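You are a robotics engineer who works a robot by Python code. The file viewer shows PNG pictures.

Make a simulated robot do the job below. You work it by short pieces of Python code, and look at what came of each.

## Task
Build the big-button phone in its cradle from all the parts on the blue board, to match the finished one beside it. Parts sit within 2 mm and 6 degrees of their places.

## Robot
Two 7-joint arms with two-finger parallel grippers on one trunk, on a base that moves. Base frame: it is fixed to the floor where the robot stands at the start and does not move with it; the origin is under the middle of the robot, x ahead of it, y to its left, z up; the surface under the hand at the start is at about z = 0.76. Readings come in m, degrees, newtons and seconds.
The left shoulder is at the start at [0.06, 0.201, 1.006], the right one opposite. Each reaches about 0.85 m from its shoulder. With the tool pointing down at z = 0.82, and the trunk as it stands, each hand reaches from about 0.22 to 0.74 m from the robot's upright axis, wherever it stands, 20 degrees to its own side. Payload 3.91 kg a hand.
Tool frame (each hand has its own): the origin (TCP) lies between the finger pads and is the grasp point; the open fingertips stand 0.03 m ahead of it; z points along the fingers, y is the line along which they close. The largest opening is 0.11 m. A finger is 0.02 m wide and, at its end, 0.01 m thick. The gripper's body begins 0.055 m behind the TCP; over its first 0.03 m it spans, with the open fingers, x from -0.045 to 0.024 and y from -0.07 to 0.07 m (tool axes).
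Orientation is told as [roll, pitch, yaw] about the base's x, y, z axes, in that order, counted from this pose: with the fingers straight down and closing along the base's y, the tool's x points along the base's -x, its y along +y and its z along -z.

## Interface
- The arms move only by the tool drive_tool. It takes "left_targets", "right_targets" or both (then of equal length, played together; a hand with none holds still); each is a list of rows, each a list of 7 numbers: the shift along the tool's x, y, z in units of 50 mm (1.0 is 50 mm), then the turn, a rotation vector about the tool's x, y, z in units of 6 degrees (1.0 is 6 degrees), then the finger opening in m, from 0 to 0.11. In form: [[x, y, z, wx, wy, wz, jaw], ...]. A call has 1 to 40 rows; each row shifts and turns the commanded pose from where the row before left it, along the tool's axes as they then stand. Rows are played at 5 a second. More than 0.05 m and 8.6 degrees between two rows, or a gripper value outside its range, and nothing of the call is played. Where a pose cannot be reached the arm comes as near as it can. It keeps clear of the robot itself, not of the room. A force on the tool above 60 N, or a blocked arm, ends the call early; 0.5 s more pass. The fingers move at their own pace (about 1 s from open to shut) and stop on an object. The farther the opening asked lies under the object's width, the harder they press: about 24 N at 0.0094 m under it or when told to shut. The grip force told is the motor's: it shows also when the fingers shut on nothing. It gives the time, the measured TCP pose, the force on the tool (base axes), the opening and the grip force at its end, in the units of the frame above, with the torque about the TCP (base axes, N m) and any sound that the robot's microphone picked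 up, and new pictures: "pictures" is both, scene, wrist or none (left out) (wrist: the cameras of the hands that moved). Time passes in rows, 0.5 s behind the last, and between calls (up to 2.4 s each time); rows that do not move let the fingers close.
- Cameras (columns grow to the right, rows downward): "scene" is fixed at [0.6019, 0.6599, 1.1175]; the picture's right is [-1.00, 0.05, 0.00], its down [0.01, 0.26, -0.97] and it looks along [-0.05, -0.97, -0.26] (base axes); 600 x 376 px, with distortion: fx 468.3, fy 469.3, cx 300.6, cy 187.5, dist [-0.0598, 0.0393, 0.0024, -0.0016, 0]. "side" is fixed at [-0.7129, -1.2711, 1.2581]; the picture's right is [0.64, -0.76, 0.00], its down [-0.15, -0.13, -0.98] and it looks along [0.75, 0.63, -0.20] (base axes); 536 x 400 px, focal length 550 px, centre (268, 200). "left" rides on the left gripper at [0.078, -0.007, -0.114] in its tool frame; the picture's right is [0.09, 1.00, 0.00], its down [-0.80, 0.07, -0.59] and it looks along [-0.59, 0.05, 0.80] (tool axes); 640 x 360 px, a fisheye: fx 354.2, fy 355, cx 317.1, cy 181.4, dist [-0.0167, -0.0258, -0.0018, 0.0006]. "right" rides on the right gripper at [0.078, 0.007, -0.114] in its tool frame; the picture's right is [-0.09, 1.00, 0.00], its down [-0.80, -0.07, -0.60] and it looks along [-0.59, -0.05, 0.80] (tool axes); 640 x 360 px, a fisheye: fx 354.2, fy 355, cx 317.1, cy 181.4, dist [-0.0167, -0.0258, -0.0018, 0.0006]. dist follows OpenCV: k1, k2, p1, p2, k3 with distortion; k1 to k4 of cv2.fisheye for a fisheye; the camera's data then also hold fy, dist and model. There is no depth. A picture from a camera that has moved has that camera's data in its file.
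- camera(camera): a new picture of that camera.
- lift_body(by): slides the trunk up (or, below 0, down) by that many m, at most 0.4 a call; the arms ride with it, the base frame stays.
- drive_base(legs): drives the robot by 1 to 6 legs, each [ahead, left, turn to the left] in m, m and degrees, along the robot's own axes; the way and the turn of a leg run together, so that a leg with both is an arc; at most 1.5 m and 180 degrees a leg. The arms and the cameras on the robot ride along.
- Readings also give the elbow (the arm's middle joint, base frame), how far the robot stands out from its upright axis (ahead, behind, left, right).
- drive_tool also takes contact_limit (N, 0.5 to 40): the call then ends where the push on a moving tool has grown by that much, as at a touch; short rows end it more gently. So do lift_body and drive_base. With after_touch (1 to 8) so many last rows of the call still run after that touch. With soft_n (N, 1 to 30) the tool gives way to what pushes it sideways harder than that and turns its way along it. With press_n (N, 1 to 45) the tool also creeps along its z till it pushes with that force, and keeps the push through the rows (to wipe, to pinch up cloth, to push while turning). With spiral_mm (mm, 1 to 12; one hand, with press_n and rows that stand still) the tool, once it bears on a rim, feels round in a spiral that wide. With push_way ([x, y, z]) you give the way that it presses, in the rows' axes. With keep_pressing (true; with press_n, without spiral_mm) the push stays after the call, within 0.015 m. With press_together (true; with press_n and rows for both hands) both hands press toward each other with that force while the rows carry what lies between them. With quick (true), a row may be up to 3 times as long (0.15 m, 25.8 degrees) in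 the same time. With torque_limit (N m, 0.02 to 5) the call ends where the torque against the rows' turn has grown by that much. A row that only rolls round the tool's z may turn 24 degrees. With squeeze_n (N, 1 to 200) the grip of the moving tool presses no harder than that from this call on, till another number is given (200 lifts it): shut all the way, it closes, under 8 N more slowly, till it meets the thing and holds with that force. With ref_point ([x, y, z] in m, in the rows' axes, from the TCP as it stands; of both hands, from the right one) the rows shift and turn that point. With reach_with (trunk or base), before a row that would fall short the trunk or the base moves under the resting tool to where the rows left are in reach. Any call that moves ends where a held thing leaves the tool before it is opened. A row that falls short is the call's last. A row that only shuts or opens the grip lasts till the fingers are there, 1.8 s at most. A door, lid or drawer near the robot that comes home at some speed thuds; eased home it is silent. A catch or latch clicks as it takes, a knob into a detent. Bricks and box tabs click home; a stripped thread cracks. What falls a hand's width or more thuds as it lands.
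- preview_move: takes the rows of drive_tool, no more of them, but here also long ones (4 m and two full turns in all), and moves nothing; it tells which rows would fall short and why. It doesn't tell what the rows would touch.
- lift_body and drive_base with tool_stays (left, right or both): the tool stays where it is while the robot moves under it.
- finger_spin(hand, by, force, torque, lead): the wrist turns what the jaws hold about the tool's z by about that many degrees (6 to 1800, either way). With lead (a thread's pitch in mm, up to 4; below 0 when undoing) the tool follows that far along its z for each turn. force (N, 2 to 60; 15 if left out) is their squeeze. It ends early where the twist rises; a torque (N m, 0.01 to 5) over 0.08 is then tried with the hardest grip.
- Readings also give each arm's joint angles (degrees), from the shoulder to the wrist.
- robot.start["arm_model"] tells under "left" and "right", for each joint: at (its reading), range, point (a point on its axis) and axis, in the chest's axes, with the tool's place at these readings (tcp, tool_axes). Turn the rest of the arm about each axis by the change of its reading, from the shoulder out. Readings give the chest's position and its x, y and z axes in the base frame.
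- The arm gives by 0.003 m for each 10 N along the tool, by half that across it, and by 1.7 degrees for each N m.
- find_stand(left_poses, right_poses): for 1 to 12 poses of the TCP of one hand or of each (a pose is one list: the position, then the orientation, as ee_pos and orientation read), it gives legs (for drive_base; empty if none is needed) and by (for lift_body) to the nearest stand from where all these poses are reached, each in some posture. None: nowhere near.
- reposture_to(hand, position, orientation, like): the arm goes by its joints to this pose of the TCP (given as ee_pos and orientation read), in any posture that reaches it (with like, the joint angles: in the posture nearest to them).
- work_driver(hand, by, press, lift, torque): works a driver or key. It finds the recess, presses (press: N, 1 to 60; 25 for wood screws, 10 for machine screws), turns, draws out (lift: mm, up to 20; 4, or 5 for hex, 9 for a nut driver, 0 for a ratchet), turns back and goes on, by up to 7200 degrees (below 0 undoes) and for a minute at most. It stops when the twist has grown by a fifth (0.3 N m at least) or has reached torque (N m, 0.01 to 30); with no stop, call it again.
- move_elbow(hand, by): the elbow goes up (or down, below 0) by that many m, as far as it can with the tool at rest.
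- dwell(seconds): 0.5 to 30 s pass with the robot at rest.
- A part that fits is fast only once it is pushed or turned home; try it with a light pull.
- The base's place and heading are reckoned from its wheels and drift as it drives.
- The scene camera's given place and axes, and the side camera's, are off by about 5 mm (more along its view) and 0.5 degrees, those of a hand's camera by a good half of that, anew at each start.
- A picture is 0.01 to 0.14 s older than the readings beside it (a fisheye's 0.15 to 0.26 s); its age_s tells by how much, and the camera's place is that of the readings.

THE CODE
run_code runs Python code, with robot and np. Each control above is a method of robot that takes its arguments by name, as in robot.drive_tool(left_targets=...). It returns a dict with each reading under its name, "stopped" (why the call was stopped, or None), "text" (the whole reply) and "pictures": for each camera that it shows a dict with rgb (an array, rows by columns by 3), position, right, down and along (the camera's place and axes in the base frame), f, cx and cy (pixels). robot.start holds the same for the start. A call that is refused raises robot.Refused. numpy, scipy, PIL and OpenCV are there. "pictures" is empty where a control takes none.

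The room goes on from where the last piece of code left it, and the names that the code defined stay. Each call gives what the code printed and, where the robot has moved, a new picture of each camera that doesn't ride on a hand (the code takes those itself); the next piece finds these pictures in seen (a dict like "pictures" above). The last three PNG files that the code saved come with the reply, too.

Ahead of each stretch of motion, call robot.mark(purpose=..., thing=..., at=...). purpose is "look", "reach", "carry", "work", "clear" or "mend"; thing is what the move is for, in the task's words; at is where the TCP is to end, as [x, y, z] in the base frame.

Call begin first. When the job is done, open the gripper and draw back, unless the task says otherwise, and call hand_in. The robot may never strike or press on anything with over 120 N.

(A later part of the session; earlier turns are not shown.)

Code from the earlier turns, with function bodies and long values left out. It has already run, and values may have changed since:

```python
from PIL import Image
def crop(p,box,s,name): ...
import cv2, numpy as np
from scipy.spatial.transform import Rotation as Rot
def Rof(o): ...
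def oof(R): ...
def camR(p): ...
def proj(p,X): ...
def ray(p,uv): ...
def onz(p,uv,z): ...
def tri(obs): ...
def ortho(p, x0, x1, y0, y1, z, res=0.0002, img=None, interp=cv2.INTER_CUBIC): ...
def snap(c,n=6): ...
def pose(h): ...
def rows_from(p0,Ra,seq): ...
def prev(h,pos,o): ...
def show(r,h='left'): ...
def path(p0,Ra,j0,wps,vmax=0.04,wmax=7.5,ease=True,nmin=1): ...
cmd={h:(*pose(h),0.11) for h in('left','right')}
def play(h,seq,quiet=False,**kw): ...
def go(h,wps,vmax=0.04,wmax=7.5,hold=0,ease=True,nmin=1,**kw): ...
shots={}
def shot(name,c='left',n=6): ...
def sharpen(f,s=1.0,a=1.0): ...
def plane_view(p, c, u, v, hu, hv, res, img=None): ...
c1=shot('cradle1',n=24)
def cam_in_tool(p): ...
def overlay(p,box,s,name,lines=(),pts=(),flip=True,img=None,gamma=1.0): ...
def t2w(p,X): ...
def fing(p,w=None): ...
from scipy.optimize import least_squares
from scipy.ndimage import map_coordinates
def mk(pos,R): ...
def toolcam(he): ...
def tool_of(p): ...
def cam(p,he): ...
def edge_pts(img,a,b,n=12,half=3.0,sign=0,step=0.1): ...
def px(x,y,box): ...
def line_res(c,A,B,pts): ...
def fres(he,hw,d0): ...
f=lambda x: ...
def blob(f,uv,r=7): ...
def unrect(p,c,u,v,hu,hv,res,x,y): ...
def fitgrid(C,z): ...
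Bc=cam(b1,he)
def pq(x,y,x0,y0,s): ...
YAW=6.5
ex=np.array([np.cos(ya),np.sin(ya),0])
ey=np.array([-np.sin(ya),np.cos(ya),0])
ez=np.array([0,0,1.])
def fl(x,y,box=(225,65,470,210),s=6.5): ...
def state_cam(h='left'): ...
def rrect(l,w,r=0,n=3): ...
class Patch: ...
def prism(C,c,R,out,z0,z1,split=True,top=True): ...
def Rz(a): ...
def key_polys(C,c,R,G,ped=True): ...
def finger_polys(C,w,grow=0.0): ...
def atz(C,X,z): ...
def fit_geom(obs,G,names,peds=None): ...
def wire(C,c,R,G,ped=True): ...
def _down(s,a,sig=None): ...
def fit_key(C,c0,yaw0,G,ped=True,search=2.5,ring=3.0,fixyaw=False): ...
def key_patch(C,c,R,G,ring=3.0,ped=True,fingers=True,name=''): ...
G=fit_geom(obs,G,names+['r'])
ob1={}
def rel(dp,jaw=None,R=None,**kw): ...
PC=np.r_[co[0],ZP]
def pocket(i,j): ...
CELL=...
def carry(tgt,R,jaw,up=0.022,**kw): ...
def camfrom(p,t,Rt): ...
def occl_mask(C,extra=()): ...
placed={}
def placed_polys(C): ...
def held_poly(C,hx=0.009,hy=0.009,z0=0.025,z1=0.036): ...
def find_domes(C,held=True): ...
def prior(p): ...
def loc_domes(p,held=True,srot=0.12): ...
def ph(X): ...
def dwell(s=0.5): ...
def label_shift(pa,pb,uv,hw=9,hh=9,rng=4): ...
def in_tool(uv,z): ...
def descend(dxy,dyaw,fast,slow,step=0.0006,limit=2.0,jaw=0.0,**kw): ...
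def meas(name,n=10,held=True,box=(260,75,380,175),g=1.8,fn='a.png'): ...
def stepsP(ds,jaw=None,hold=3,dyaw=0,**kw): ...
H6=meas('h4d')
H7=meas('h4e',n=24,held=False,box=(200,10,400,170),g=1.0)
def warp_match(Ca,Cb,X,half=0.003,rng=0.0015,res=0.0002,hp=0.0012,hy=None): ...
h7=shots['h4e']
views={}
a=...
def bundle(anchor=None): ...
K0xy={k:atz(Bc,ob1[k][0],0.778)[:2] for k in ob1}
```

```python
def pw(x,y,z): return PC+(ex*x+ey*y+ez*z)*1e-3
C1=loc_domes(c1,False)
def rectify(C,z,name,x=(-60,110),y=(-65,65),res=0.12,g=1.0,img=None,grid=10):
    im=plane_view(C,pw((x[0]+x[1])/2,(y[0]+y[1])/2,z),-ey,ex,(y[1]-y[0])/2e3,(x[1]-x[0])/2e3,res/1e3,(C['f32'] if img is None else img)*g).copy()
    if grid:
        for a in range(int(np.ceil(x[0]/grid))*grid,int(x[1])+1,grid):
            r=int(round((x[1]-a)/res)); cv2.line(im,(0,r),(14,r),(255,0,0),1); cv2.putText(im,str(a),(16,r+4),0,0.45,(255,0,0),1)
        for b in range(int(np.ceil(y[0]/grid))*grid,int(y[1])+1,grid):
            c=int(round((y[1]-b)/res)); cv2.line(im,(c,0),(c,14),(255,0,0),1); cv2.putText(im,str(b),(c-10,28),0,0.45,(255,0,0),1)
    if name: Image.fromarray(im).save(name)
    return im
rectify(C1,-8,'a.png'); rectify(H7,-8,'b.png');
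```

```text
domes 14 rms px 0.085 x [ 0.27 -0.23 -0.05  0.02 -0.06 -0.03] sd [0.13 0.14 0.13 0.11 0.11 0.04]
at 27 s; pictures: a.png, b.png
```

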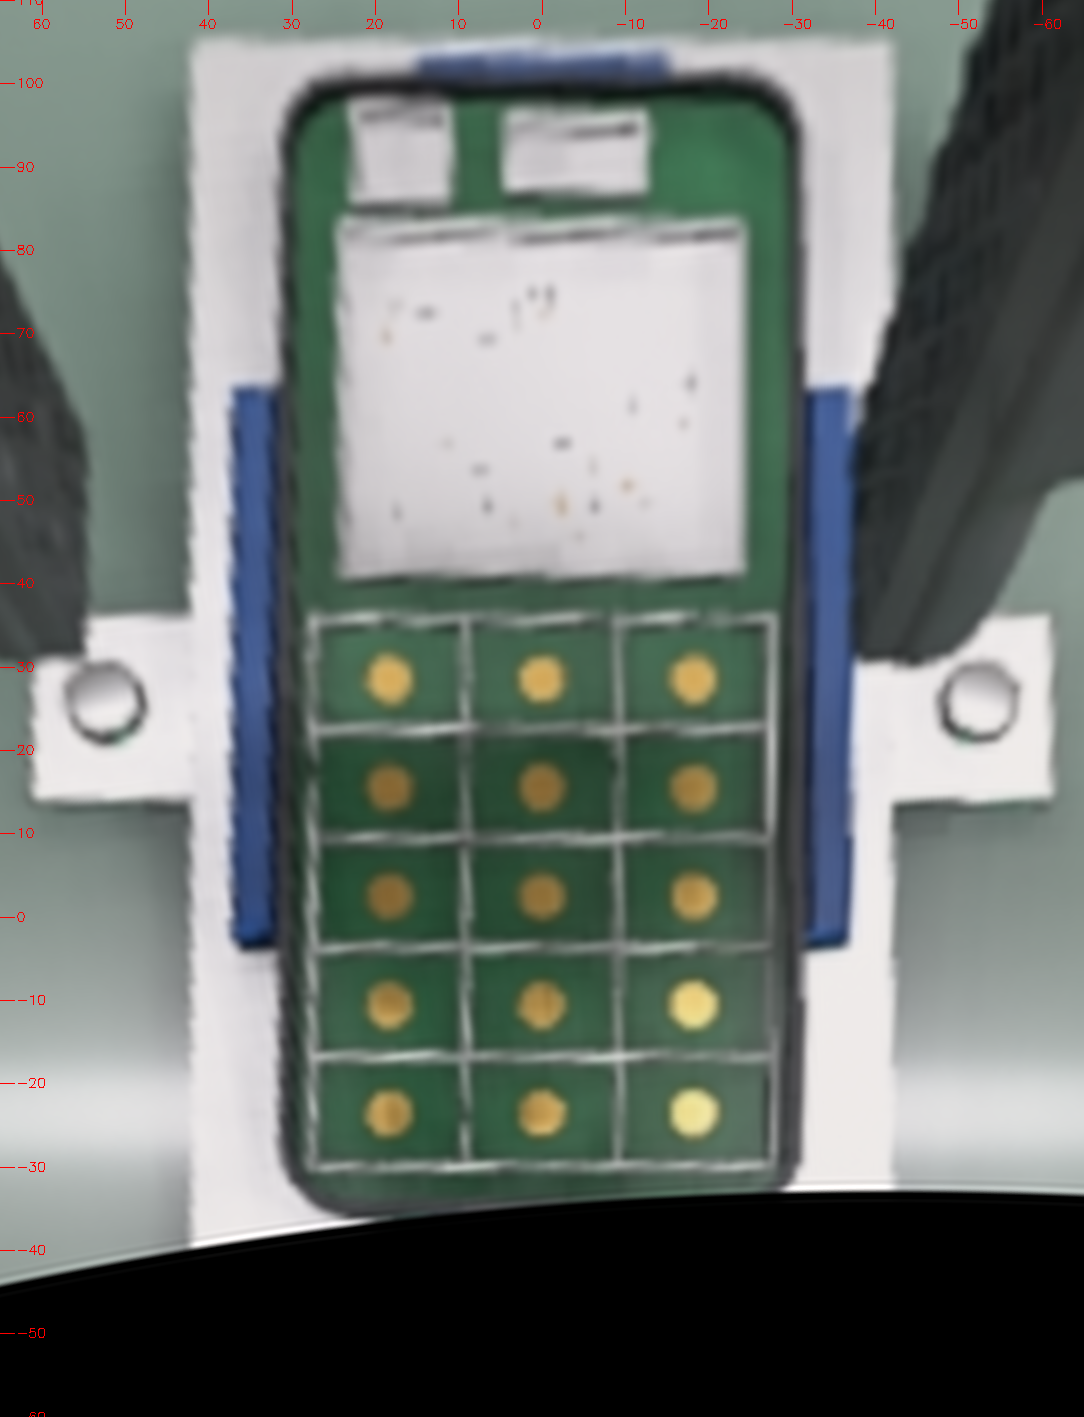

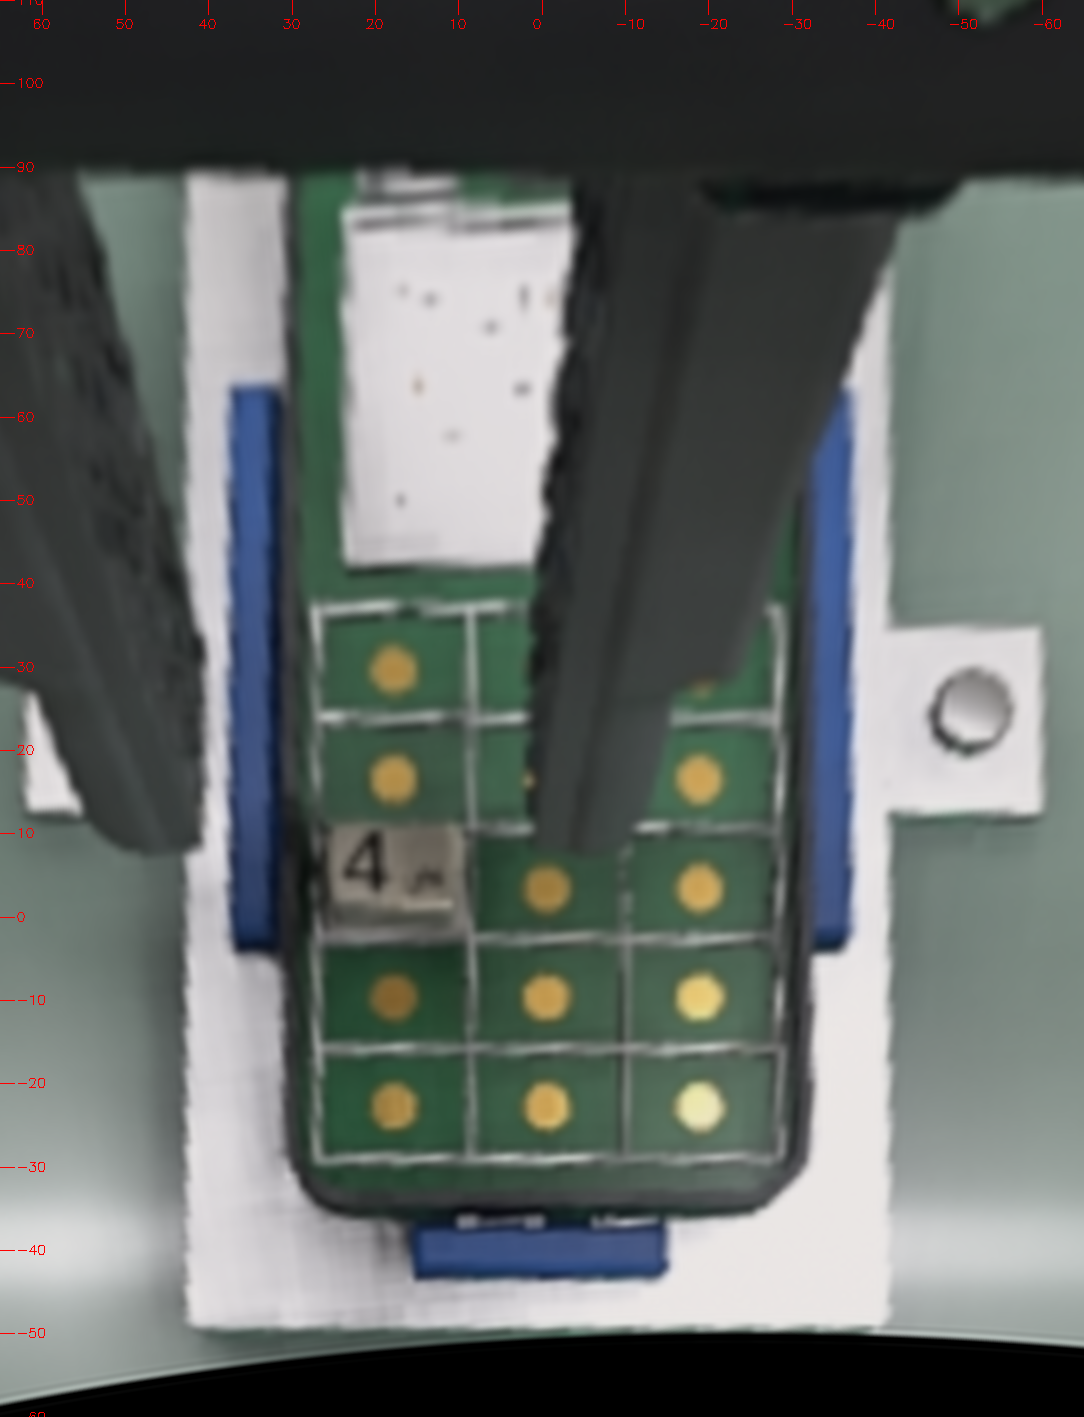

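```python
EP=dict(pL=42.3,pR=-42.3,pN=-49.7,pF=105.5,pz=-8.,eLn=17.,eLf=39.,eLo=64.,eRn=17.,eRf=39.,eRo=-64.,ez=-16.5,bLo=37.,bRo=-37.,bLn=-4.,bRn=-4.,bLf=60.,bRf=60.,bz=-3.,
        nN=-43.,nL=15.,nR=-15.,fF=99.,tL=23.2,tR=-23.2,tN=36.,tF=76.,tz=1.4)
# name, axis of the fixed coordinate, range of the other, z key, outward sign, bright side (+1 inside bright), low z key
ED=[('pL',1,(-46,10),'pz',1,1,None),('pL',1,(44,102),'pz',1,1,None),('pR',1,(-46,10),'pz',-1,1,None),('pR',1,(44,102),'pz',-1,1,None),('pN',0,(-39,39),'pz',-1,1,None),('pF',0,(-39,39),'pz',1,1,None),
    ('eLn',0,(50,61),'ez',-1,1,None),('eLf',0,(50,61),'ez',1,1,None),('eLo',1,(20,36),'ez',1,1,None),('eRn',0,(-61,-50),'ez',-1,1,None),('eRf',0,(-61,-50),'ez',1,1,None),('eRo',1,(20,36),'ez',-1,1,None),
    ('bLo',1,(0,57),'bz',1,-1,'pz'),('bRo',1,(0,57),'bz',-1,-1,'pz'),('nN',0,(-12,12),'bz',-1,-1,'pz'),
    ('tL',1,(39,73),'tz',1,1,None),('tR',1,(39,73),'tz',-1,1,None),('tN',0,(-20,20),'tz',-1,1,None),('tF',0,(-20,20),'tz',1,1,None)]
skip=set()
def edge_xyz(e,ts,EP,cpos):
    n,ax,rg,zk,sg,br,zl=e; z=EP[zk]
    if zl and (cpos[ax]-EP[n])*sg>0: z=EP[zl]
    P=np.zeros((len(ts),3)); P[:,ax]=EP[n]; P[:,1-ax]=ts; P[:,2]=z; return P
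def pwN(P): return PC+np.asarray(P)@np.array([ex,ey,ez])*1e-3
def find_edges(C,held=True,half=2.5,extra=()):
    m=cv2.dilate(occl_mask(C,placed_polys(C)+([held_poly(C)] if held else [])+list(extra)),np.ones((9,9),np.uint8)); g=C['f32'][...,0]; cp=ph(C['position']); out=[]; s=np.arange(-half,half+.01,.125)
    for e in ED:
        if e[0] in skip: continue
        ts=np.arange(e[2][0],e[2][1]+.01,1.0); P=edge_xyz(e,ts,EP,cp); uv=proj(C,pwN(P)); Q=P.copy(); Q[:,1-e[1]]+=1; tg=proj(C,pwN(Q))-uv; tg/=np.linalg.norm(tg,axis=1)[:,None]
        Q=P.copy(); Q[:,e[1]]+=e[4]; o=proj(C,pwN(Q))-uv; nr=np.c_[-tg[:,1],tg[:,0]]; nr*=np.sign((nr*o).sum(1))[:,None]
        T,U,N=[],[],[]
        for t,a,n_ in zip(ts,uv,nr):
            if not(6<a[0]<633 and 5<a[1]<354) or m[int(a[1]),int(a[0])]: continue
            q=a+s[:,None]*n_; v=map_coordinates(g,[q[:,1],q[:,0]],order=1); v=np.convolve(np.pad(v,4,'edge'),np.ones(9)/9,'valid'); d=-np.gradient(v)*8*e[5]; i=d.argmax()
            if d[i]<14 or i<4 or i>len(s)-5: continue
            w=np.maximum(d-0.5*d[i],0)*(np.abs(s-s[i])<1.3); T.append(t);U.append(a+n_*(w@s)/w.sum());N.append(n_)
        if len(T)>=4: out.append((e,np.array(T),np.array(U),np.array(N)))
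    return out
def edge_res(C,E,EP,bias):
    cp=ph(C['position']); out=[]
    for e,T,U,N in E:
        r=((U-proj(C,pwN(edge_xyz(e,T,EP,cp))))*N).sum(1)-bias*e[5]
        out.append(r/np.sqrt(0.3**2+len(T)*0.12**2))
    return out
PV={}
for nm,held in [('cradle1',False),('h4a',True),('h4a3',True),('h4b',True),('h4c',True),('h4d',True),('h4e',False)]:
    sv=dict(placed); 
    if nm!='h4e': placed.clear()
    C=loc_domes(shots[nm],held); PV[nm]=dict(C=C,held=held,placed=dict(placed),D=C['domes']); placed.update(sv)
def phone_bundle(half=2.5,refind=True,free_he=False):
    global EP
    sv=dict(placed)
    if refind:
        for nm,v in PV.items(): placed.clear(); placed.update(v['placed']); v['E']=find_edges(v['C'],v['held'],half,v.get('extra',()))
    placed.clear(); placed.update(sv)
    ks=list(EP); n=len(ks); vs=list(PV)
    def un(x):
        ep={k:EP[k]+x[i] for i,k in enumerate(ks)}; d=x[n:].reshape(-1,7)
        return ep,[camfrom(shots[v],PV[v]['C']['tcp'][0]+d[i,:3]*1e-3,Rot.from_rotvec(d[i,3:6],degrees=True).as_matrix()@PV[v]['C']['tcp'][1]) for i,v in enumerate(vs)],d
    def f(x):
        ep,Cs,d=un(x); out=[x[:n]/1.5]
        for i,v in enumerate(vs):
            D=PV[v]['D']
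            if D: out.append(((proj(Cs[i],[pocket(*k) for k in D])-np.array([D[k][:2] for k in D]))/0.1).ravel())
            out+=edge_res(Cs[i],PV[v]['E'],ep,d[i,6]); out.append(d[i,6:]/0.15)
            out.append(Rot.from_matrix(Cs[i]['tcp'][1]@prior(shots[v])[1].T).as_rotvec(degrees=True)/0.15)
        return np.concatenate(out)
    s=least_squares(f,np.zeros(n+7*len(vs)),loss='soft_l1',max_nfev=12); EP,Cs,d=un(s.x)
    for i,v in enumerate(vs): PV[v]['C']=Cs[i]; PV[v]['bias']=d[i,6]
    return d
phone_bundle(5); phone_bundle(3); print(phone_bundle().round(2)); print({k:round(float(v),2) for k,v in EP.items()})
for nm,v in PV.items():
    C=v['C']; cp=ph(C['position'])
    print(nm,ph(t2w(C,[0,0,.03])[0]).round(2),oof(C['tcp'][1]).round(2),{e[0]:round(float((((U-proj(C,pwN(edge_xyz(e,T,EP,cp))))*N).sum(1)).mean()),2) for e,T,U,N in v['E']})
```

```text
domes 15 rms px 0.082 x [ 0.26 -0.23 -0.05  0.01 -0.06 -0.02] sd [0.13 0.14 0.13 0.11 0.1  0.04]
domes 7 rms px 0.088 x [ 0.85 -0.53  3.11  0.08  0.02 -0.16] sd [0.1  0.08 0.18 0.11 0.11 0.06]
domes 8 rms px 0.111 x [ 0.17 -0.39  0.64  0.06  0.03 -0.1 ] sd [0.08 0.08 0.14 0.1  0.1  0.05]
domes 6 rms px 0.089 x [-0.21 -0.87  0.94  0.05 -0.   -0.14] sd [0.07 0.06 0.14 0.1  0.1  0.05]
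domes 7 rms px 0.107 x [ 1.69 -0.43  0.87  0.04  0.06 -0.16] sd [0.07 0.06 0.14 0.1  0.1  0.05]
domes 7 rms px 0.078 x [ 0.86 -1.27  0.78  0.06 -0.01 -0.02] sd [0.07 0.06 0.14 0.1  0.1  0.05]
domes 9 rms px 0.044 x [ 0.1  -0.09  0.17  0.02 -0.02 -0.13] sd [0.1  0.1  0.15 0.1  0.1  0.05]
[[-0.    0.    0.01 -0.   -0.   -0.    0.01]
 [ 0.   -0.   -0.   -0.    0.   -0.   -0.01]
 [ 0.   -0.   -0.    0.   -0.   -0.    0.01]
 [ 0.   -0.   -0.    0.    0.   -0.    0.05]
 [ 0.    0.   -0.   -0.    0.    0.    0.  ]
 [ 0.   -0.   -0.    0.    0.    0.   -0.06]
 [-0.    0.    0.   -0.    0.    0.    0.  ]]
{'pL': 42.26, 'pR': -42.23, 'pN': -48.84, 'pF': 105.81, 'pz': -8.56, 'eLn': 17.1, 'eLf': 40.26, 'eLo': 63.76, 'eRn': 16.99, 'eRf': 40.27, 'eRo': -63.77, 'ez': -16.43, 'bLo': 36.7, 'bRo': -36.55, 'bLn': -4.0, 'bRn': -4.0, 'bLf': 60.0, 'bRf': 60.0, 'bz': -4.02, 'nN': -43.09, 'nL': 15.0, 'nR': -15.0, 'fF': 99.0, 'tL': 23.19, 'tR': -23.13, 'tN': 35.79, 'tF': 76.57, 'tz': 2.24}
cradle1 [16.44  6.21 45.31] [0.07 0.27 6.37] {'pL': 0.01, 'pR': 0.02, 'pF': 0.01, 'eLn': 0.01, 'eLf': 0.01, 'eLo': -0.04, 'eRn': -0.1, 'eRo': -0.07, 'bLo': -0.18, 'bRo': -0.1, 'tL': 0.04, 'tR': 0.01, 'tN': -0.07, 'tF': 0.01}
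h4a [ 0.47 16.73 13.81] [0.27 0.29 6.24] {'pL': -0.06, 'pR': 0.0, 'pN': -0.08, 'eLn': -0.09, 'eLo': -0.01, 'eRn': -0.02, 'eRf': -0.07, 'eRo': -0.02, 'bRo': 0.07, 'nN': -0.14, 'tL': 0.09, 'tN': -0.08}
h4a3 [-0.17 17.04 11.44] [0.22 0.22 6.26] {'pL': -0.02, 'pR': 0.01, 'pN': -0.1, 'eLn': 0.06, 'eLo': 0.11, 'eRn': -0.01, 'eRf': 0.01, 'eRo': -0.02, 'bRo': 0.09, 'nN': -0.11, 'tL': 0.03, 'tN': 0.1}
h4b [-0.7  16.61  3.6 ] [0.13 0.26 6.73] {'pL': 0.2, 'pR': 0.05, 'pN': -0.09, 'eLo': 0.13, 'eRn': -0.08, 'eRf': 0.14, 'eRo': 0.05, 'bRo': 0.03, 'nN': -0.09, 'tL': 0.09, 'tN': 0.17}
h4c [ 0.53 17.13  4.11] [0.15 0.35 6.7 ] {'pL': 0.11, 'pR': -0.04, 'pN': -0.14, 'eLo': 0.06, 'eRn': -0.06, 'eRf': 0.02, 'eRo': 0.04, 'bRo': 0.03, 'nN': -0.13, 'tL': 0.01, 'tN': 0.02}
h4d [ 1.31 17.8   2.  ] [0.6  0.12 6.42] {'pL': -0.48, 'pR': -0.01, 'pN': 0.13, 'eLo': -0.03, 'eRn': 0.21, 'eRf': -0.15, 'eRo': -0.14, 'bRo': 0.18, 'nN': 0.12, 'tL': 0.17, 'tN': -0.19}
h4e [ 1.85 19.48 26.15] [-0.58 -0.36  6.16] {'pL': 0.09, 'pR': -0.46, 'pN': 0.48, 'eLo': -0.27, 'eRn': 0.07, 'eRf': 0.07, 'eRo': 0.18, 'bLo': 0.15, 'bRo': -0.43, 'nN': 0.4, 'tL': -0.39, 'tN': 0.1}
at 27 s; pictures: none, as the robot has not moved
```

```python
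def edge_res(C,E,EP,bias,off=(0,0,0),raw=False):
    """world = the phone's frame; off = the cradle's shift (mm, mm, deg) in it"""
    cp=ph(C['position']); out=[]; a=np.radians(off[2])
    for e,T,U,N in E:
        P=edge_xyz(e,T,EP,cp)
        if e[0][0]!='t': P=P+np.c_[off[0]-a*P[:,1],off[1]+a*(P[:,0]-28),np.zeros(len(P))]
        r=((U-proj(C,pwN(P)))*N).sum(1)-bias*e[5]
        out.append(r if raw else r/np.sqrt(0.3**2+len(T)*0.12**2))
    return out
def phone_bundle(half=3,refind=True):
    global EP
    sv=dict(placed)
    if refind:
        for nm,v in PV.items(): placed.clear(); placed.update(v['placed']); v['E']=find_edges(v['C'],v['held'],half,v.get('extra',()))
    placed.clear(); placed.update(sv)
    ks=list(EP); n=len(ks); vs=list(PV)
    def un(x):
        ep={k:EP[k]+x[i] for i,k in enumerate(ks)}; d=x[n:].reshape(-1,10)
        return ep,[camfrom(shots[v],PV[v]['C']['tcp'][0]+d[i,:3]*1e-3,Rot.from_rotvec(d[i,3:6],degrees=True).as_matrix()@PV[v]['C']['tcp'][1]) for i,v in enumerate(vs)],d
    def f(x):
        ep,Cs,d=un(x); out=[x[:n]/1.5]
        for i,v in enumerate(vs):
            D=PV[v]['D']
            if D: out.append(((proj(Cs[i],[pocket(*k) for k in D])-np.array([D[k][:2] for k in D]))/0.1).ravel())
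            out+=edge_res(Cs[i],PV[v]['E'],ep,d[i,6],d[i,7:]); out.append(d[i,6:7]/0.15); out.append(d[i,7:]/(0.01 if v in('cradle1','h4a','h4a3') else 1.0))
            out.append(Rot.from_matrix(Cs[i]['tcp'][1]@prior(shots[v])[1].T).as_rotvec(degrees=True)/0.15)
        return np.concatenate(out)
    s=least_squares(f,np.zeros(n+10*len(vs)),loss='soft_l1',max_nfev=12); EP,Cs,d=un(s.x)
    for i,v in enumerate(vs): PV[v]['C']=Cs[i]; PV[v]['bias']=d[i,6]; PV[v]['off']=d[i,7:]
    return d
phone_bundle(); phone_bundle(); print({k:round(float(v),2) for k,v in EP.items()})
for nm,v in PV.items():
    C=v['C']
    print(nm,ph(t2w(C,[0,0,.03])[0]).round(2),oof(C['tcp'][1]).round(2),'off',v['off'].round(2),{e[0][0]:round(float(r.mean()),2) for e,r in zip(v['E'],edge_res(C,v['E'],EP,v['bias'],v['off'],True))})
```

```text
{'pL': 42.15, 'pR': -42.21, 'pN': -48.79, 'pF': 105.61, 'pz': -8.29, 'eLn': 16.96, 'eLf': 40.12, 'eLo': 63.61, 'eRn': 16.93, 'eRf': 40.17, 'eRo': -63.72, 'ez': -16.15, 'bLo': 36.37, 'bRo': -36.29, 'bLn': -4.0, 'bRn': -4.0, 'bLf': 60.0, 'bRf': 60.0, 'bz': -2.84, 'nN': -43.05, 'nL': 15.0, 'nR': -15.0, 'fF': 99.0, 'tL': 23.21, 'tR': -23.15, 'tN': 35.82, 'tF': 76.61, 'tz': 2.19}
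cradle1 [16.45  6.27 45.23] [0.   0.24 6.37] off [ 0.  0. -0.] {'pL': 0.03, 'pR': 0.02, 'pF': -0.0, 'eLn': -0.02, 'eLf': -0.0, 'eLo': -0.04, 'eRn': -0.06, 'eRo': -0.07, 'bLo': -0.06, 'bRo': -0.05, 'tL': 0.01, 'tR': 0.0, 'tN': -0.03, 'tF': 0.0}
h4a [ 0.5  16.73 13.72] [0.19 0.21 6.22] off [-0. -0.  0.] {'pL': -0.04, 'pR': 0.02, 'pN': 0.03, 'eLn': -0.04, 'eLo': -0.03, 'eRn': 0.01, 'eRf': -0.02, 'eRo': 0.0, 'bRo': -0.01, 'nN': -0.04, 'tL': 0.04, 'tN': -0.09}
h4a3 [-0.13 17.05 11.35] [0.13 0.16 6.25] off [-0.  0.  0.] {'pL': -0.02, 'pR': -0.02, 'pN': -0.0, 'eLn': 0.04, 'eLo': 0.06, 'eRn': -0.0, 'eRf': 0.02, 'eRo': -0.03, 'bRo': 0.01, 'nN': 0.02, 'tL': -0.04, 'tN': 0.08}
h4b [-0.65 16.61  3.54] [0.16 0.19 6.76] off [0.   0.12 0.02] {'pL': 0.03, 'pR': 0.04, 'pN': -0.02, 'eLo': 0.03, 'eRn': -0.02, 'eRf': 0.04, 'eRo': -0.0, 'bRo': 0.04, 'nN': 0.06, 'tL': 0.07, 'tN': 0.07}
h4c [ 0.57 17.13  4.04] [0.16 0.27 6.71] off [ 0.01  0.08 -0.01] {'pL': -0.01, 'pR': -0.02, 'pN': -0.01, 'eLo': -0.02, 'eRn': 0.03, 'eRf': -0.01, 'eRo': 0.03, 'bRo': -0.02, 'nN': -0.0, 'tL': 0.0, 'tN': -0.01}
h4d [ 1.2  17.79  2.12] [0.31 0.28 6.38] off [-0.24 -0.14  0.1 ] {'pL': 0.02, 'pR': -0.0, 'pN': -0.01, 'eLo': 0.01, 'eRn': 0.03, 'eRf': 0.01, 'eRo': 0.02, 'bRo': 0.02, 'nN': 0.0, 'tL': 0.07, 'tN': -0.07}
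h4e [ 1.74 19.27 26.81] [ 0.1  -0.03  6.26] off [-0.49  0.51  0.02] {'pL': 0.01, 'pR': -0.05, 'pN': 0.02, 'eRn': 0.02, 'eRf': -0.05, 'eRo': 0.05, 'bLo': 0.05, 'bRo': 0.01, 'nN': -0.05, 'tL': -0.14, 'tN': 0.07}
at 27 s; pictures: none, as the robot has not moved
```

```python
import matplotlib; matplotlib.use('Agg'); import matplotlib.pyplot as plt
fig,ax=plt.subplots(2,2,figsize=(15,9)); res=0.05
for a,(nm,ys) in zip(ax[0],[('cradle1',[(-24,-21),(-14,-11),(-6.5,-3.5),(3.5,6.5),(11,14),(21,24)]),('h4d',[(-24,-21),(-14.5,-12)])]):
    C=PV[nm]['C']; cp=ph(C['position'])
    for k in range(6):
        c=-31.25+12.5*k; xs=np.arange(-3,4,res); yy=np.concatenate([np.arange(a_,b_,0.25) for a_,b_ in ys])
        X,Y=np.meshgrid(xs+c,yy); uv=proj(C,pwN(np.c_[X.ravel(),Y.ravel(),np.zeros(X.size)])); v=map_coordinates(C['f32'][...,0],[uv[:,1],uv[:,0]],order=3).reshape(X.shape).mean(0)
        v2=map_coordinates(C['f32'][...,1],[uv[:,1],uv[:,0]],order=3).reshape(X.shape).mean(0)
        tn=(c-cp[0])/cp[2]; w=np.maximum(v-(v.max()+np.median(v))/2,0); a.plot(xs,v2,label='%.2f'%tn); print(nm,k,'tan %.3f'%tn,'peak %.2f'%(w@xs/w.sum()),'h %.2f'%(w@xs/w.sum()/tn))
    a.legend();a.grid()
for a,nm,xr in [(ax[1][0],'cradle1',(-29,29)),(ax[1][1],'h4d',(-29,-10))]:
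    C=PV[nm]['C']; ys=np.arange(-34,34,res); xx=np.concatenate([np.arange(c-5,c-3,0.25) for c in(-25,-12.5,0,12.5,25) if xr[0]<c<xr[1]]+[np.arange(c+3.2,c+5,0.25) for c in(-25,-12.5,0,12.5,25) if xr[0]<c<xr[1]])
    Y,X=np.meshgrid(ys,xx); uv=proj(C,pwN(np.c_[X.ravel(),Y.ravel(),np.full(X.size,1.8)])); a.plot(ys,map_coordinates(C['f32'][...,1],[uv[:,1],uv[:,0]],order=3).reshape(X.shape).mean(0)); a.grid(); a.set_title(str(ph(C['position'])))
plt.tight_layout(); plt.savefig('a.png',dpi=100)
```

```text
Traceback (most recent call last):
  File "code39", line 2, in <module>
    import matplotlib; matplotlib.use('Agg'); import matplotlib.pyplot as plt
    ^^^^^^^^^^^^^^^^^
ModuleNotFoundError: No module named 'matplotlib'
at 27 s; pictures: none, as the robot has not moved
```

```python
def plot(curves,xr,yr,W=780,Hh=440,gx=1):
    im=np.full((Hh,W,3),255,np.uint8); cols=[(255,0,0),(230,140,0),(0,160,0),(0,170,200),(0,0,255),(160,0,160),(0,0,0)]
    fx=lambda x:(np.asarray(x)-xr[0])/(xr[1]-xr[0])*W; fy=lambda y:Hh-(np.asarray(y)-yr[0])/(yr[1]-yr[0])*Hh
    for g in np.arange(np.ceil(xr[0]/gx)*gx,xr[1],gx): cv2.line(im,(int(fx(g)),0),(int(fx(g)),Hh),(215,215,215),1); cv2.putText(im,'%g'%g,(int(fx(g))+2,12),0,0.4,(0,0,0),1)
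    for i,(x,y) in enumerate(curves): cv2.polylines(im,[np.c_[fx(x),fy(y)].round().astype(np.int32)],False,cols[i%7],1,cv2.LINE_AA)
    return im
res=0.05; top=[]; bot=[]
for nm,ys in [('cradle1',[(-24,-21),(-14,-11),(-6.5,-3.5),(3.5,6.5),(11,14),(21,24)]),('h4d',[(-24,-21),(-14.5,-12)])]:
    C=PV[nm]['C']; cp=ph(C['position']); cv=[]
    for k in range(6):
        c=-31.25+12.5*k; xs=np.arange(-3,4,res); yy=np.concatenate([np.arange(a_,b_,0.25) for a_,b_ in ys])
        X,Y=np.meshgrid(xs+c,yy); uv=proj(C,pwN(np.c_[X.ravel(),Y.ravel(),np.zeros(X.size)])); v=map_coordinates(C['f32'][...,0],[uv[:,1],uv[:,0]],order=3).reshape(X.shape).mean(0)
        v2=map_coordinates(C['f32'][...,1],[uv[:,1],uv[:,0]],order=3).reshape(X.shape).mean(0)
        tn=(c-cp[0])/cp[2]; w=np.maximum(v-(v.max()+np.median(v))/2,0); cv.append((xs,v2)); print(nm,k,'tan %.3f'%tn,'peak %.2f'%(w@xs/w.sum()),'h %.2f'%(w@xs/w.sum()/tn))
    top.append(plot(cv,(-3,4),(30,220)))
for nm,xr in [('cradle1',(-29,29)),('h4d',(-29,-20))]:
    C=PV[nm]['C']; ys=np.arange(-34,34,res); xx=np.concatenate([np.arange(c-4.2,c-3,0.25) for c in(-25,-12.5,0,12.5,25) if xr[0]<c<xr[1]]+[np.arange(c+3.2,c+5,0.25) for c in(-25,-12.5,0,12.5,25) if xr[0]<c<xr[1]])
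    Y,X=np.meshgrid(ys,xx); uv=proj(C,pwN(np.c_[X.ravel(),Y.ravel(),np.full(X.size,1.8)])); bot.append(plot([(ys,map_coordinates(C['f32'][...,1],[uv[:,1],uv[:,0]],order=3).reshape(X.shape).mean(0))],(-34,34),(0,255),gx=5)); print(ph(C['position']))
Image.fromarray(np.vstack([np.hstack(top),np.hstack(bot)])).save('a.png')
```

```text
cradle1 0 tan 0.140 peak 0.22 h 1.60
cradle1 1 tan 0.206 peak 0.38 h 1.84
cradle1 2 tan 0.272 peak 0.37 h 1.35
cradle1 3 tan 0.339 peak 0.50 h 1.48
cradle1 4 tan 0.405 peak 0.64 h 1.58
cradle1 5 tan 0.471 peak 0.79 h 1.68
h4d 0 tan 0.286 peak 0.43 h 1.50
h4d 1 tan 0.372 peak 0.54 h 1.46
h4d 2 tan 0.458 peak 0.72 h 1.58
h4d 3 tan 0.543 peak 0.79 h 1.46
h4d 4 tan 0.629 peak 1.01 h 1.60
h4d 5 tan 0.715 peak 1.21 h 1.69
[-57.6188  -0.5388 188.5144]
[-72.7786  10.1979 145.4093]
at 27 s; pictures: a.png
```

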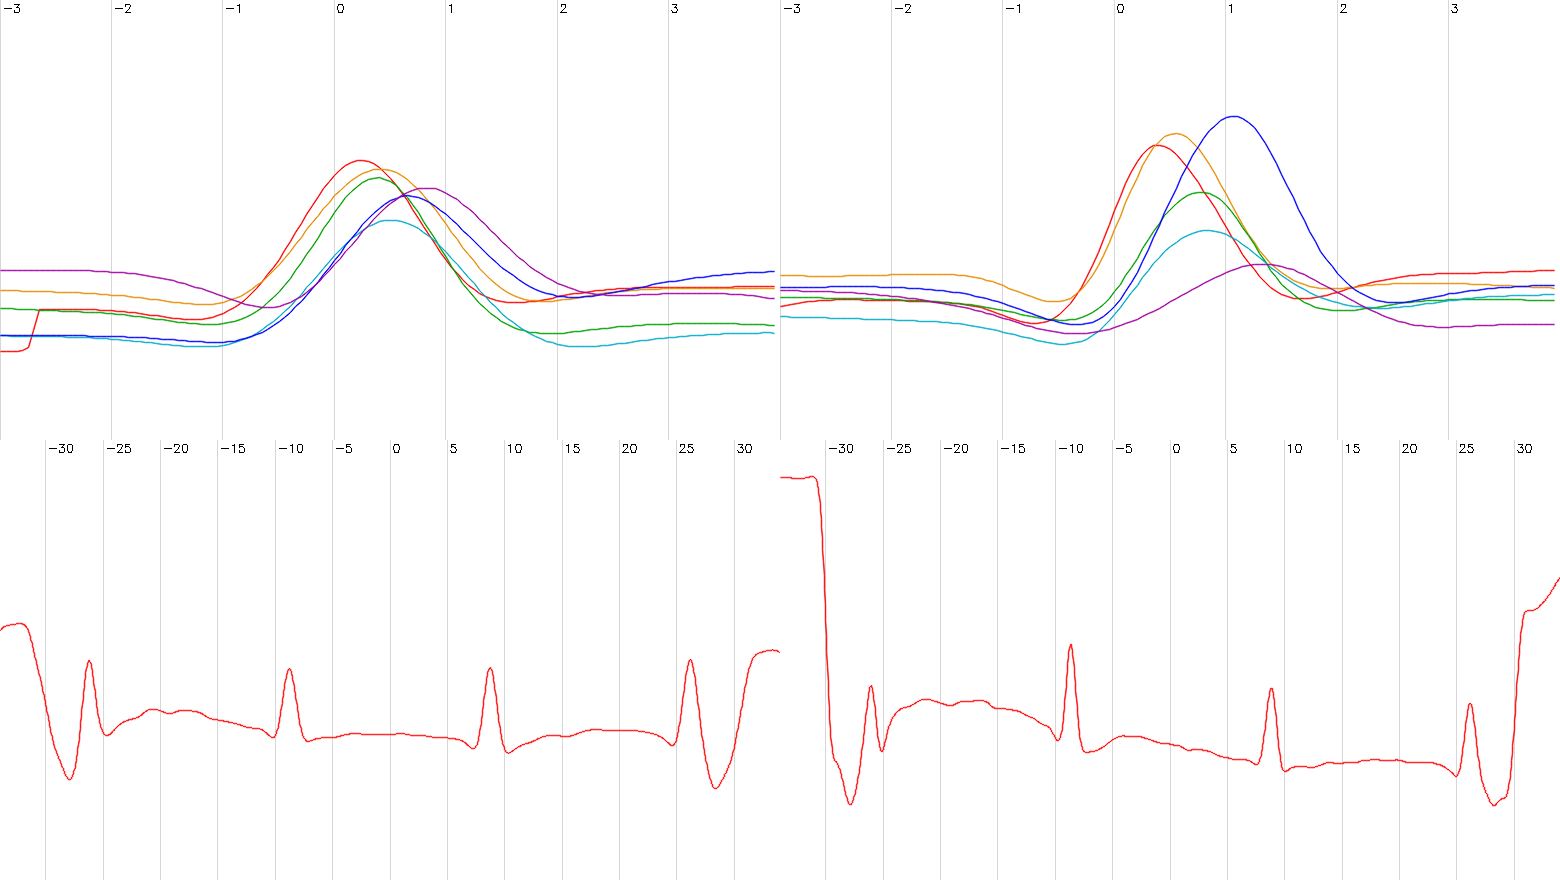

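```python
FZ=1.55; KH=6.4; ZT=0.780
G.update(cw=9.62,cl=14.72,ch=5.1,fw=10.9,fl=15.6,fh=1.3,pw=9.45,pl=13.7,ph=6.1,r=1.4)
def placed_polys(C): return [np.vstack(key_polys(C,pocket(*CELL[k])+ez*KH/1e3,Rz(YAW),G,False)) for k in placed if k in CELL]
def find_ridges(C,held=True,extra=()):
    m=cv2.dilate(occl_mask(C,placed_polys(C)+([held_poly(C)] if held else [])+list(extra)),np.ones((7,7),np.uint8)); g=C['f32'][...,0]; out=[]; s=np.arange(-3,3.01,.125)
    segs=[(0,-31.25+12.5*k,np.concatenate([np.arange(-7,7.1,1.)+c for c in(-17.5,0,17.5)])) for k in range(6)]+[(1,-26.25+17.5*k,np.concatenate([np.arange(-4.5,4.6,1.)+c for c in(-25,-12.5,0,12.5,25)])) for k in range(4)]
    for ax,c,ts in segs:
        P=np.zeros((len(ts),3)); P[:,ax]=c; P[:,1-ax]=ts; P[:,2]=FZ; uv=proj(C,pwN(P)); Q=P.copy(); Q[:,1-ax]+=1; tg=proj(C,pwN(Q))-uv; tg/=np.linalg.norm(tg,axis=1)[:,None]; nr=np.c_[-tg[:,1],tg[:,0]]
        T,U,N=[],[],[]
        for p_,a,n_ in zip(P,uv,nr):
            if not(6<a[0]<633 and 5<a[1]<354) or m[int(a[1]),int(a[0])]: continue
            q=a+s[:,None]*n_; v=map_coordinates(g,[q[:,1],q[:,0]],order=1); i=v.argmax(); lo=max(v[:4].mean(),v[-4:].mean())
            if v[i]-lo<25 or abs(s[i])>1.6: continue
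            w=np.maximum(v-(v[i]+lo)/2,0); T.append(p_);U.append(a+n_*(w@s)/w.sum());N.append(n_)
        if len(T)>=4: out.append((np.array(T),np.array(U),np.array(N)))
    return out
OFF=[PV['h4e']['off'].copy()]
def locate(p,held=True,extra=(),init=None,verbose=True,keep=None,soff=0.4):
    t0,Rp=prior(p); x=np.r_[np.zeros(7),OFF[0]]
    if init is not None: x[:3]=(init-t0)*1e3
    else: x[:3]=[0.5,-0.5,0.5]
    P=lambda x:camfrom(p,t0+x[:3]*1e-3,Rot.from_rotvec(x[3:6],degrees=True).as_matrix()@Rp)
    for it,half in enumerate((6,3.5,2.5,2.5)):
        C=P(x); D=find_domes(C,held) if not extra else {k:v for k,v in find_domes(C,held).items() if not any(cv2.pointPolygonTest(cv2.convexHull(np.float32(e)),tuple(map(float,v[:2])),True)>-8 for e in extra)}
        E=find_edges(C,held,half,extra); F=find_ridges(C,held,extra) if it>1 else []
        def f(x):
            C=P(x); out=edge_res(C,E,EP,x[6],x[7:])
            if D: out.append(((proj(C,[pocket(*k) for k in D])-np.array([D[k][:2] for k in D]))/0.1).ravel())
            for T,U,N in F: out.append(((U-proj(C,pwN(T)))*N).sum(1)/np.sqrt(0.4**2+len(T)*0.17**2))
            return np.concatenate(out+[x[:3]/3,x[3:6]/0.15,x[6:7]/0.1,(x[7:]-OFF[0])/soff])
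        s=least_squares(f,x,loss='soft_l1'); x=s.x
    C=P(x); sd=np.sqrt(np.diag(np.linalg.inv(s.jac.T@s.jac))); OFF[0]=x[7:].copy(); C['domes']=D
    er=np.array([r.mean() for r in edge_res(C,E,EP,x[6],x[7:],True)]); dr=(proj(C,[pocket(*k) for k in D])-np.array([D[k][:2] for k in D])) if D else np.zeros(1)
    fr=np.array([((U-proj(C,pwN(T)))*N).sum(1).mean() for T,U,N in F]) if F else np.zeros(1)
    if verbose: print('  loc: domes %d (%.2f) edges %d (%.2f) ridges %d (%.2f)'%(len(D),np.sqrt((dr**2).mean()),len(E),np.sqrt((er**2).mean()) if len(er) else 0,len(F),np.sqrt((fr**2).mean())),'sd',sd[:3].round(2),'vs read',x[:6].round(1),'off',x[7:].round(2),'tips',ph(t2w(C,[0,0,.03])[0]).round(2),'ori',oof(C['tcp'][1]).round(2))
    if keep: PV[keep]=dict(C=C,held=held,placed=dict(placed),D=D,E=E,extra=extra)
    return C
locate(shots['h4e'],False)
placed.clear(); OFF[0]=np.zeros(3); locate(shots['h4a3']); locate(shots['h4d']); placed['4']=1; OFF[0]=PV['h4e']['off'].copy()
# ---- board
def ped_polys(C,c,R):
    return prism(C,c,R,rrect(G['pw']/1e3,G['pl']/1e3),-G['ph']/1e3,0,split=False)
def fit_ped(C,c0,yaw,search=2.5):
    R=Rz(yaw)
    def mkp(c,ring):
        allp=np.vstack(ped_polys(C,c,R)); pt=Patch(C,(allp.min(0)+allp.max(0))/2,*(((allp.max(0)-allp.min(0))/2+ring+3).astype(int))); m=pt.down(pt.cov(allp,ring),0.1)>0.5
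        for f_ in finger_polys(C,C['w']): m&=pt.down(pt.cov(f_,2.0),0.1)<0.5
        pt.mask=m*1.; return pt
    x=np.zeros(2)
    if search:
        pt=mkp(c0,3+search*2.2); g=np.arange(-search,search+.01,1.25)
        x=np.array(min(((pt.resid(ped_polys(C,c0+np.r_[a,b,0]*1e-3,R)).std(),a,b) for a in g for b in g))[1:])
    pt=mkp(c0+np.r_[x,0]*1e-3,4)
    s=least_squares(lambda y:pt.resid(ped_polys(C,c0+np.r_[y-10,0]*1e-3,R)),x+10,diff_step=.006,loss='soft_l1',f_scale=10,max_nfev=25)
    return c0+np.r_[s.x-10,0]*1e-3,yaw,float(np.sqrt(np.mean(s.fun**2)))
KYAW={k:ob1[k][1] for k in ob1}; KYAW['1']=YAW+180
LM={k:atz(Bc,ob1[k][0],ZT) for k in ob1}; LM['1']=LM['8']+LM['6']-LM['2']
gone={'4'}; BV={}
for v in views: BV[v]={k:o[0] for k,o in views[v].items()}
DZP=[KH]
def lmpos(n): return LM[n] if n in LM else LM[n[1:]]-ez*DZP[0]/1e3
def board_bundle(report=None):
    names=sorted({n for v in BV.values() for n in v}); vs=list(BV); pr={v:prior(shots[v]) for v in vs}; base={n:lmpos(n).copy() for n in names}
    pr['board1']=Bc['tcp']; o=1+2*len(names); dz0=DZP[0]
    def un(x):
        P={n:np.r_[base[n][:2]+x[1+2*i:3+2*i]*1e-3,ZT if n[0]!='p' else ZT-(dz0+x[0])*1e-3] for i,n in enumerate(names)}; d=x[o:].reshape(-1,6)
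        return P,[camfrom(shots[v],pr[v][0]+d[i,:3]*1e-3,Rot.from_rotvec(d[i,3:],degrees=True).as_matrix()@pr[v][1]) for i,v in enumerate(vs)],d
    def f(x):
        P,Cs,d=un(x); out=[np.array([(dz0+x[0]-KH)/0.5])]
        for i,v in enumerate(vs):
            ns=list(BV[v]); out.append(((proj(Cs[i],[P[n] for n in ns])-np.array([BV[v][n] for n in ns]))/0.25).ravel())
            out.append(d[i,:3]/(0.02 if v=='board1' else 3)); out.append(d[i,3:]/(0.25 if v in('k4a','k4b') else 0.12))
        for n in names:
            if n[0]=='p' and n[1:] in P: out.append((P[n]-P[n[1:]])[:2]*1e3/0.5)
        return np.concatenate(out)
    x0=np.zeros(o+6*len(vs))
    for i,v in enumerate(vs):
        if v in BX: x0[o+6*i:o+6*i+6]=BX[v]
    s=least_squares(f,x0,loss='soft_l1',max_nfev=10); P,Cs,d=un(s.x); DZP[0]=dz0+s.x[0]
    for i,v in enumerate(vs): BX[v]=d[i].copy()
    LM.update(P); cov=np.linalg.inv(s.jac.T@s.jac)
    if report:
        i=vs.index(report); C=Cs[i]; sd=np.sqrt(np.diag(cov))[o+6*i:o+6*i+3]
        print('  board:',{n:(BV[report][n]-proj(C,P[n])[0]).round(1).tolist() for n in BV[report]},'vs read',d[i].round(1),'sd',sd.round(2),'dzp %.2f'%DZP[0]); return C
BX={}
def loc_board(name,skipk=(),maxn=8):
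    p=shots[name]; C=camfrom(p,*prior(p)); m=occl_mask(C); cand=[]
    for k in CELL:
        if k in skipk: continue
        n='p'+k if k in gone else k; c=lmpos(n); poly=np.vstack(ped_polys(C,c,Rz(KYAW[k])) if k in gone else key_polys(C,c,Rz(KYAW[k]),G))
        if poly.min(0)[0]<8 or poly.min(0)[1]<6 or poly.max(0)[0]>631 or poly.max(0)[1]>350: continue
        mm=np.zeros_like(m); cv2.fillConvexPoly(mm,cv2.convexHull(poly.round().astype(np.int32)),1); mm=cv2.dilate(mm,np.ones((5,5),np.uint8))
        if (mm&m).sum()>0.06*mm.sum(): continue
        cand.append((np.linalg.norm(c-C['tcp'][0]),k,n,c))
    o={}; fits={}; sh=np.zeros(3)
    for i,(_,k,n,c) in enumerate(sorted(cand,key=lambda a:a[0])[:maxn]):
        a=fit_ped(C,c+sh,KYAW[k],2.5) if k in gone else fit_key(C,c+sh,KYAW[k],G,search=2.5 if i==0 else 1.66)
        if i==0: sh=a[0]-c
        o[n]=proj(C,a[0])[0]; fits[n]=a
    BV[name]=o; C=board_bundle(name); C['fits']=fits
    return C
board_bundle('k4c'); C=board_bundle('k4b'); print((t2w(C,[0,0,.03])[0]-LM['4'])*1000)
```

```text
loc: domes 9 (0.05) edges 13 (0.06) ridges 10 (0.19) sd [0.09 0.1  0.12] vs read [ 0.1 -0.1  0.1  0.  -0.1 -0.1] off [-0.48  0.51  0.01] tips [ 1.76 19.29 26.78] ori [ 0.07 -0.01  6.25]
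  loc: domes 8 (0.11) edges 13 (0.03) ridges 10 (0.10) sd [0.06 0.07 0.11] vs read [ 0.2 -0.4  0.6  0.   0.  -0.1] off [-0.01  0.02  0.02] tips [-0.13 17.06 11.35] ori [0.13 0.17 6.25]
  loc: domes 7 (0.09) edges 12 (0.03) ridges 10 (0.12) sd [0.05 0.05 0.1 ] vs read [ 0.9 -1.2  0.7  0.   0.  -0. ] off [-0.23 -0.14  0.1 ] tips [ 1.22 17.8   2.09] ori [0.28 0.29 6.39]
  board: {'6': [-0.0, 0.0], '2': [-0.1, -0.0], '3': [0.1, -0.0], 'CALL': [-0.0, 0.0]} vs read [ 1.3 -0.6  0.2  0.   0.   0. ] sd [0.41 0.4  0.32] dzp 6.40
  board: {'6': [0.0, -0.1], '2': [0.0, 0.0], '3': [0.0, -0.0], '4': [-0.6, 0.3], 'CALL': [0.2, -0.2]} vs read [-0.3 -1.3  2.4 -0.2 -0.  -0.1] sd [0.44 0.4  0.41] dzp 6.40
[ 1.3983 -0.2763 -4.9943]
at 27 s; pictures: none, as the robot has not moved
```

```python
cyaw=[YAW]; cpitch=[0.]
def Ryp(yaw,pitch=0.): return Rz(yaw)@Rof([0,pitch,0])
def resync(C):
    p,Q,j=cmd['left']; t,R=C['tcp']; tip=t+R@[0,0,.03]; cmd['left']=(tip-Q@[0,0,.03],Q,j)
def travel(tip,yaw,jaw,pitch=0.,clear=0.803,pre=(),hold=3,vmax=0.032,jaw0=None,**kw):
    """fingertips to tip over an arch; pre = rows (tip shift in mm, jaw) played first"""
    p,Q,j=cmd['left']; seq=[]
    for d in pre:
        p=p+(ex*d[0]+ey*d[1]+ez*d[2])*1e-3; j=d[3]; seq.append((p,Q,j))
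    a=p+Q@[0,0,.03]; tip=np.array(tip); d=tip-a; d[2]=0; zt=max(clear,a[2]+0.004,tip[2]+0.006); y0,p0=cyaw[0],cpitch[0]; W=[]
    for f,z,fr,fj in [(0.0,a[2]+0.65*(zt-a[2]),0,0),(0.2,zt,0.2,0.2),(0.5,zt+0.004,0.52,0.6),(0.8,zt,0.85,0.9),(0.99,tip[2]+0.45*(zt-tip[2]),1,1),(1,tip[2],1,1)]:
        if f==0 and zt-a[2]<0.007: continue
        q=a+d*f; q[2]=z; R=Ryp(y0+(yaw-y0)*fr,p0+(pitch-p0)*fr); W.append((q-R@[0,0,.03],R,j+(jaw-j)*fj))
    s2=path(p,Q,j,W,vmax,8.2)
    # hold the opening to steps of 3 mm or more
    out=[]; jj=j
    for q,R,w in s2:
        if abs(w-jj)>=0.004 and abs(jaw-w)>=0.004 or w==jaw: jj=w
        out.append((q,R,jj))
    seq+=out+[out[-1]]*hold; cyaw[0],cpitch[0]=yaw,pitch
    while len(seq)>40:
        raise Exception('too long %d'%len(seq))
    return play('left',seq,**kw)
BOFF=np.array([0,0,0.])
def keyview(C,c,yw,fn='a.png',extra=None):
    u,v=proj(C,c)[0]; x0,y0=int(u)-28,int(v)-30
    a=overlay(C,(x0,y0,x0+56,y0+56),10,None,wire(C,c,Rz(yw),G)); R=Rz(yw)
    b=plane_view(C,c,-R[:,1],R[:,0],0.014,0.014,0.00005,sharpen(C['f32'],1,.8)*1.3)[:560,:560]
    w=overlay(C,(0,0,640,230),1120/640,None)
    Image.fromarray(np.vstack([np.hstack([a,b]),w[:,:1120]])).save(fn)
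PRE={}
def pregrasp(k):
    nm='pre'+k; shot(nm,n=12); C=loc_board(nm); resync(C); a=C['fits'][k]
    c=onz(C,BV[nm][k],ZT)[0]; KYAW[k]=a[1]; PRE[k]=(C,c,a[1])
    tip=t2w(C,[0,0,.03])[0]; print('  key',k,'rel tips (phone axes)',((c-tip)@np.array([ex,ey,ez]).T*1000).round(2),'yaw',round(a[1],2),'tool',oof(C['tcp'][1]).round(2),'fit',round(a[2],1)); keyview(C,c,a[1]); return C
resync(locate(shots['h4e'],False))
robot.mark(purpose='reach',thing='key 6',at=list(LM['6']+ez*0.027))
travel(LM['6']+ez*0.009,YAW-1.5,0.024)
C=pregrasp('6')
```

```text
loc: domes 9 (0.05) edges 13 (0.06) ridges 10 (0.19) sd [0.09 0.1  0.12] vs read [ 0.1 -0.1  0.1  0.  -0.1 -0.1] off [-0.48  0.51  0.01] tips [ 1.76 19.29 26.78] ori [ 0.07 -0.01  6.25]
t 29.9 stop None pos [0.5342, -0.1232, 0.8169] ori [-0.4, -0.2, 4.8] F [-0.7, -0.8, -0.8] w 0.0239 g 0.1 q [6.8, 40.2, -11.2, 90.1, -16.5, 45.9, 1.0]
    ["left joints allow a turn about the tool's z of: [200.0, -220.0]"]
    err mm [ 0.2 -1.  -2.1] deg [-0.38 -0.23 -0.2 ]
  board: {'6': [0.1, 0.1], '2': [-0.0, 0.0], '3': [-0.3, -0.2], 'p4': [-0.2, -0.0], 'CALL': [0.2, 0.0]} vs read [ 0.3 -1.5  1.1 -0.1 -0.   0. ] sd [0.46 0.49 0.52] dzp 6.75
  key 6 rel tips (phone axes) [-0.41  2.77 -8.25] yaw 8.09 tool [-0.42 -0.21  4.82] fit 7.4
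at 30 s; pictures: scene, side, a.png
```

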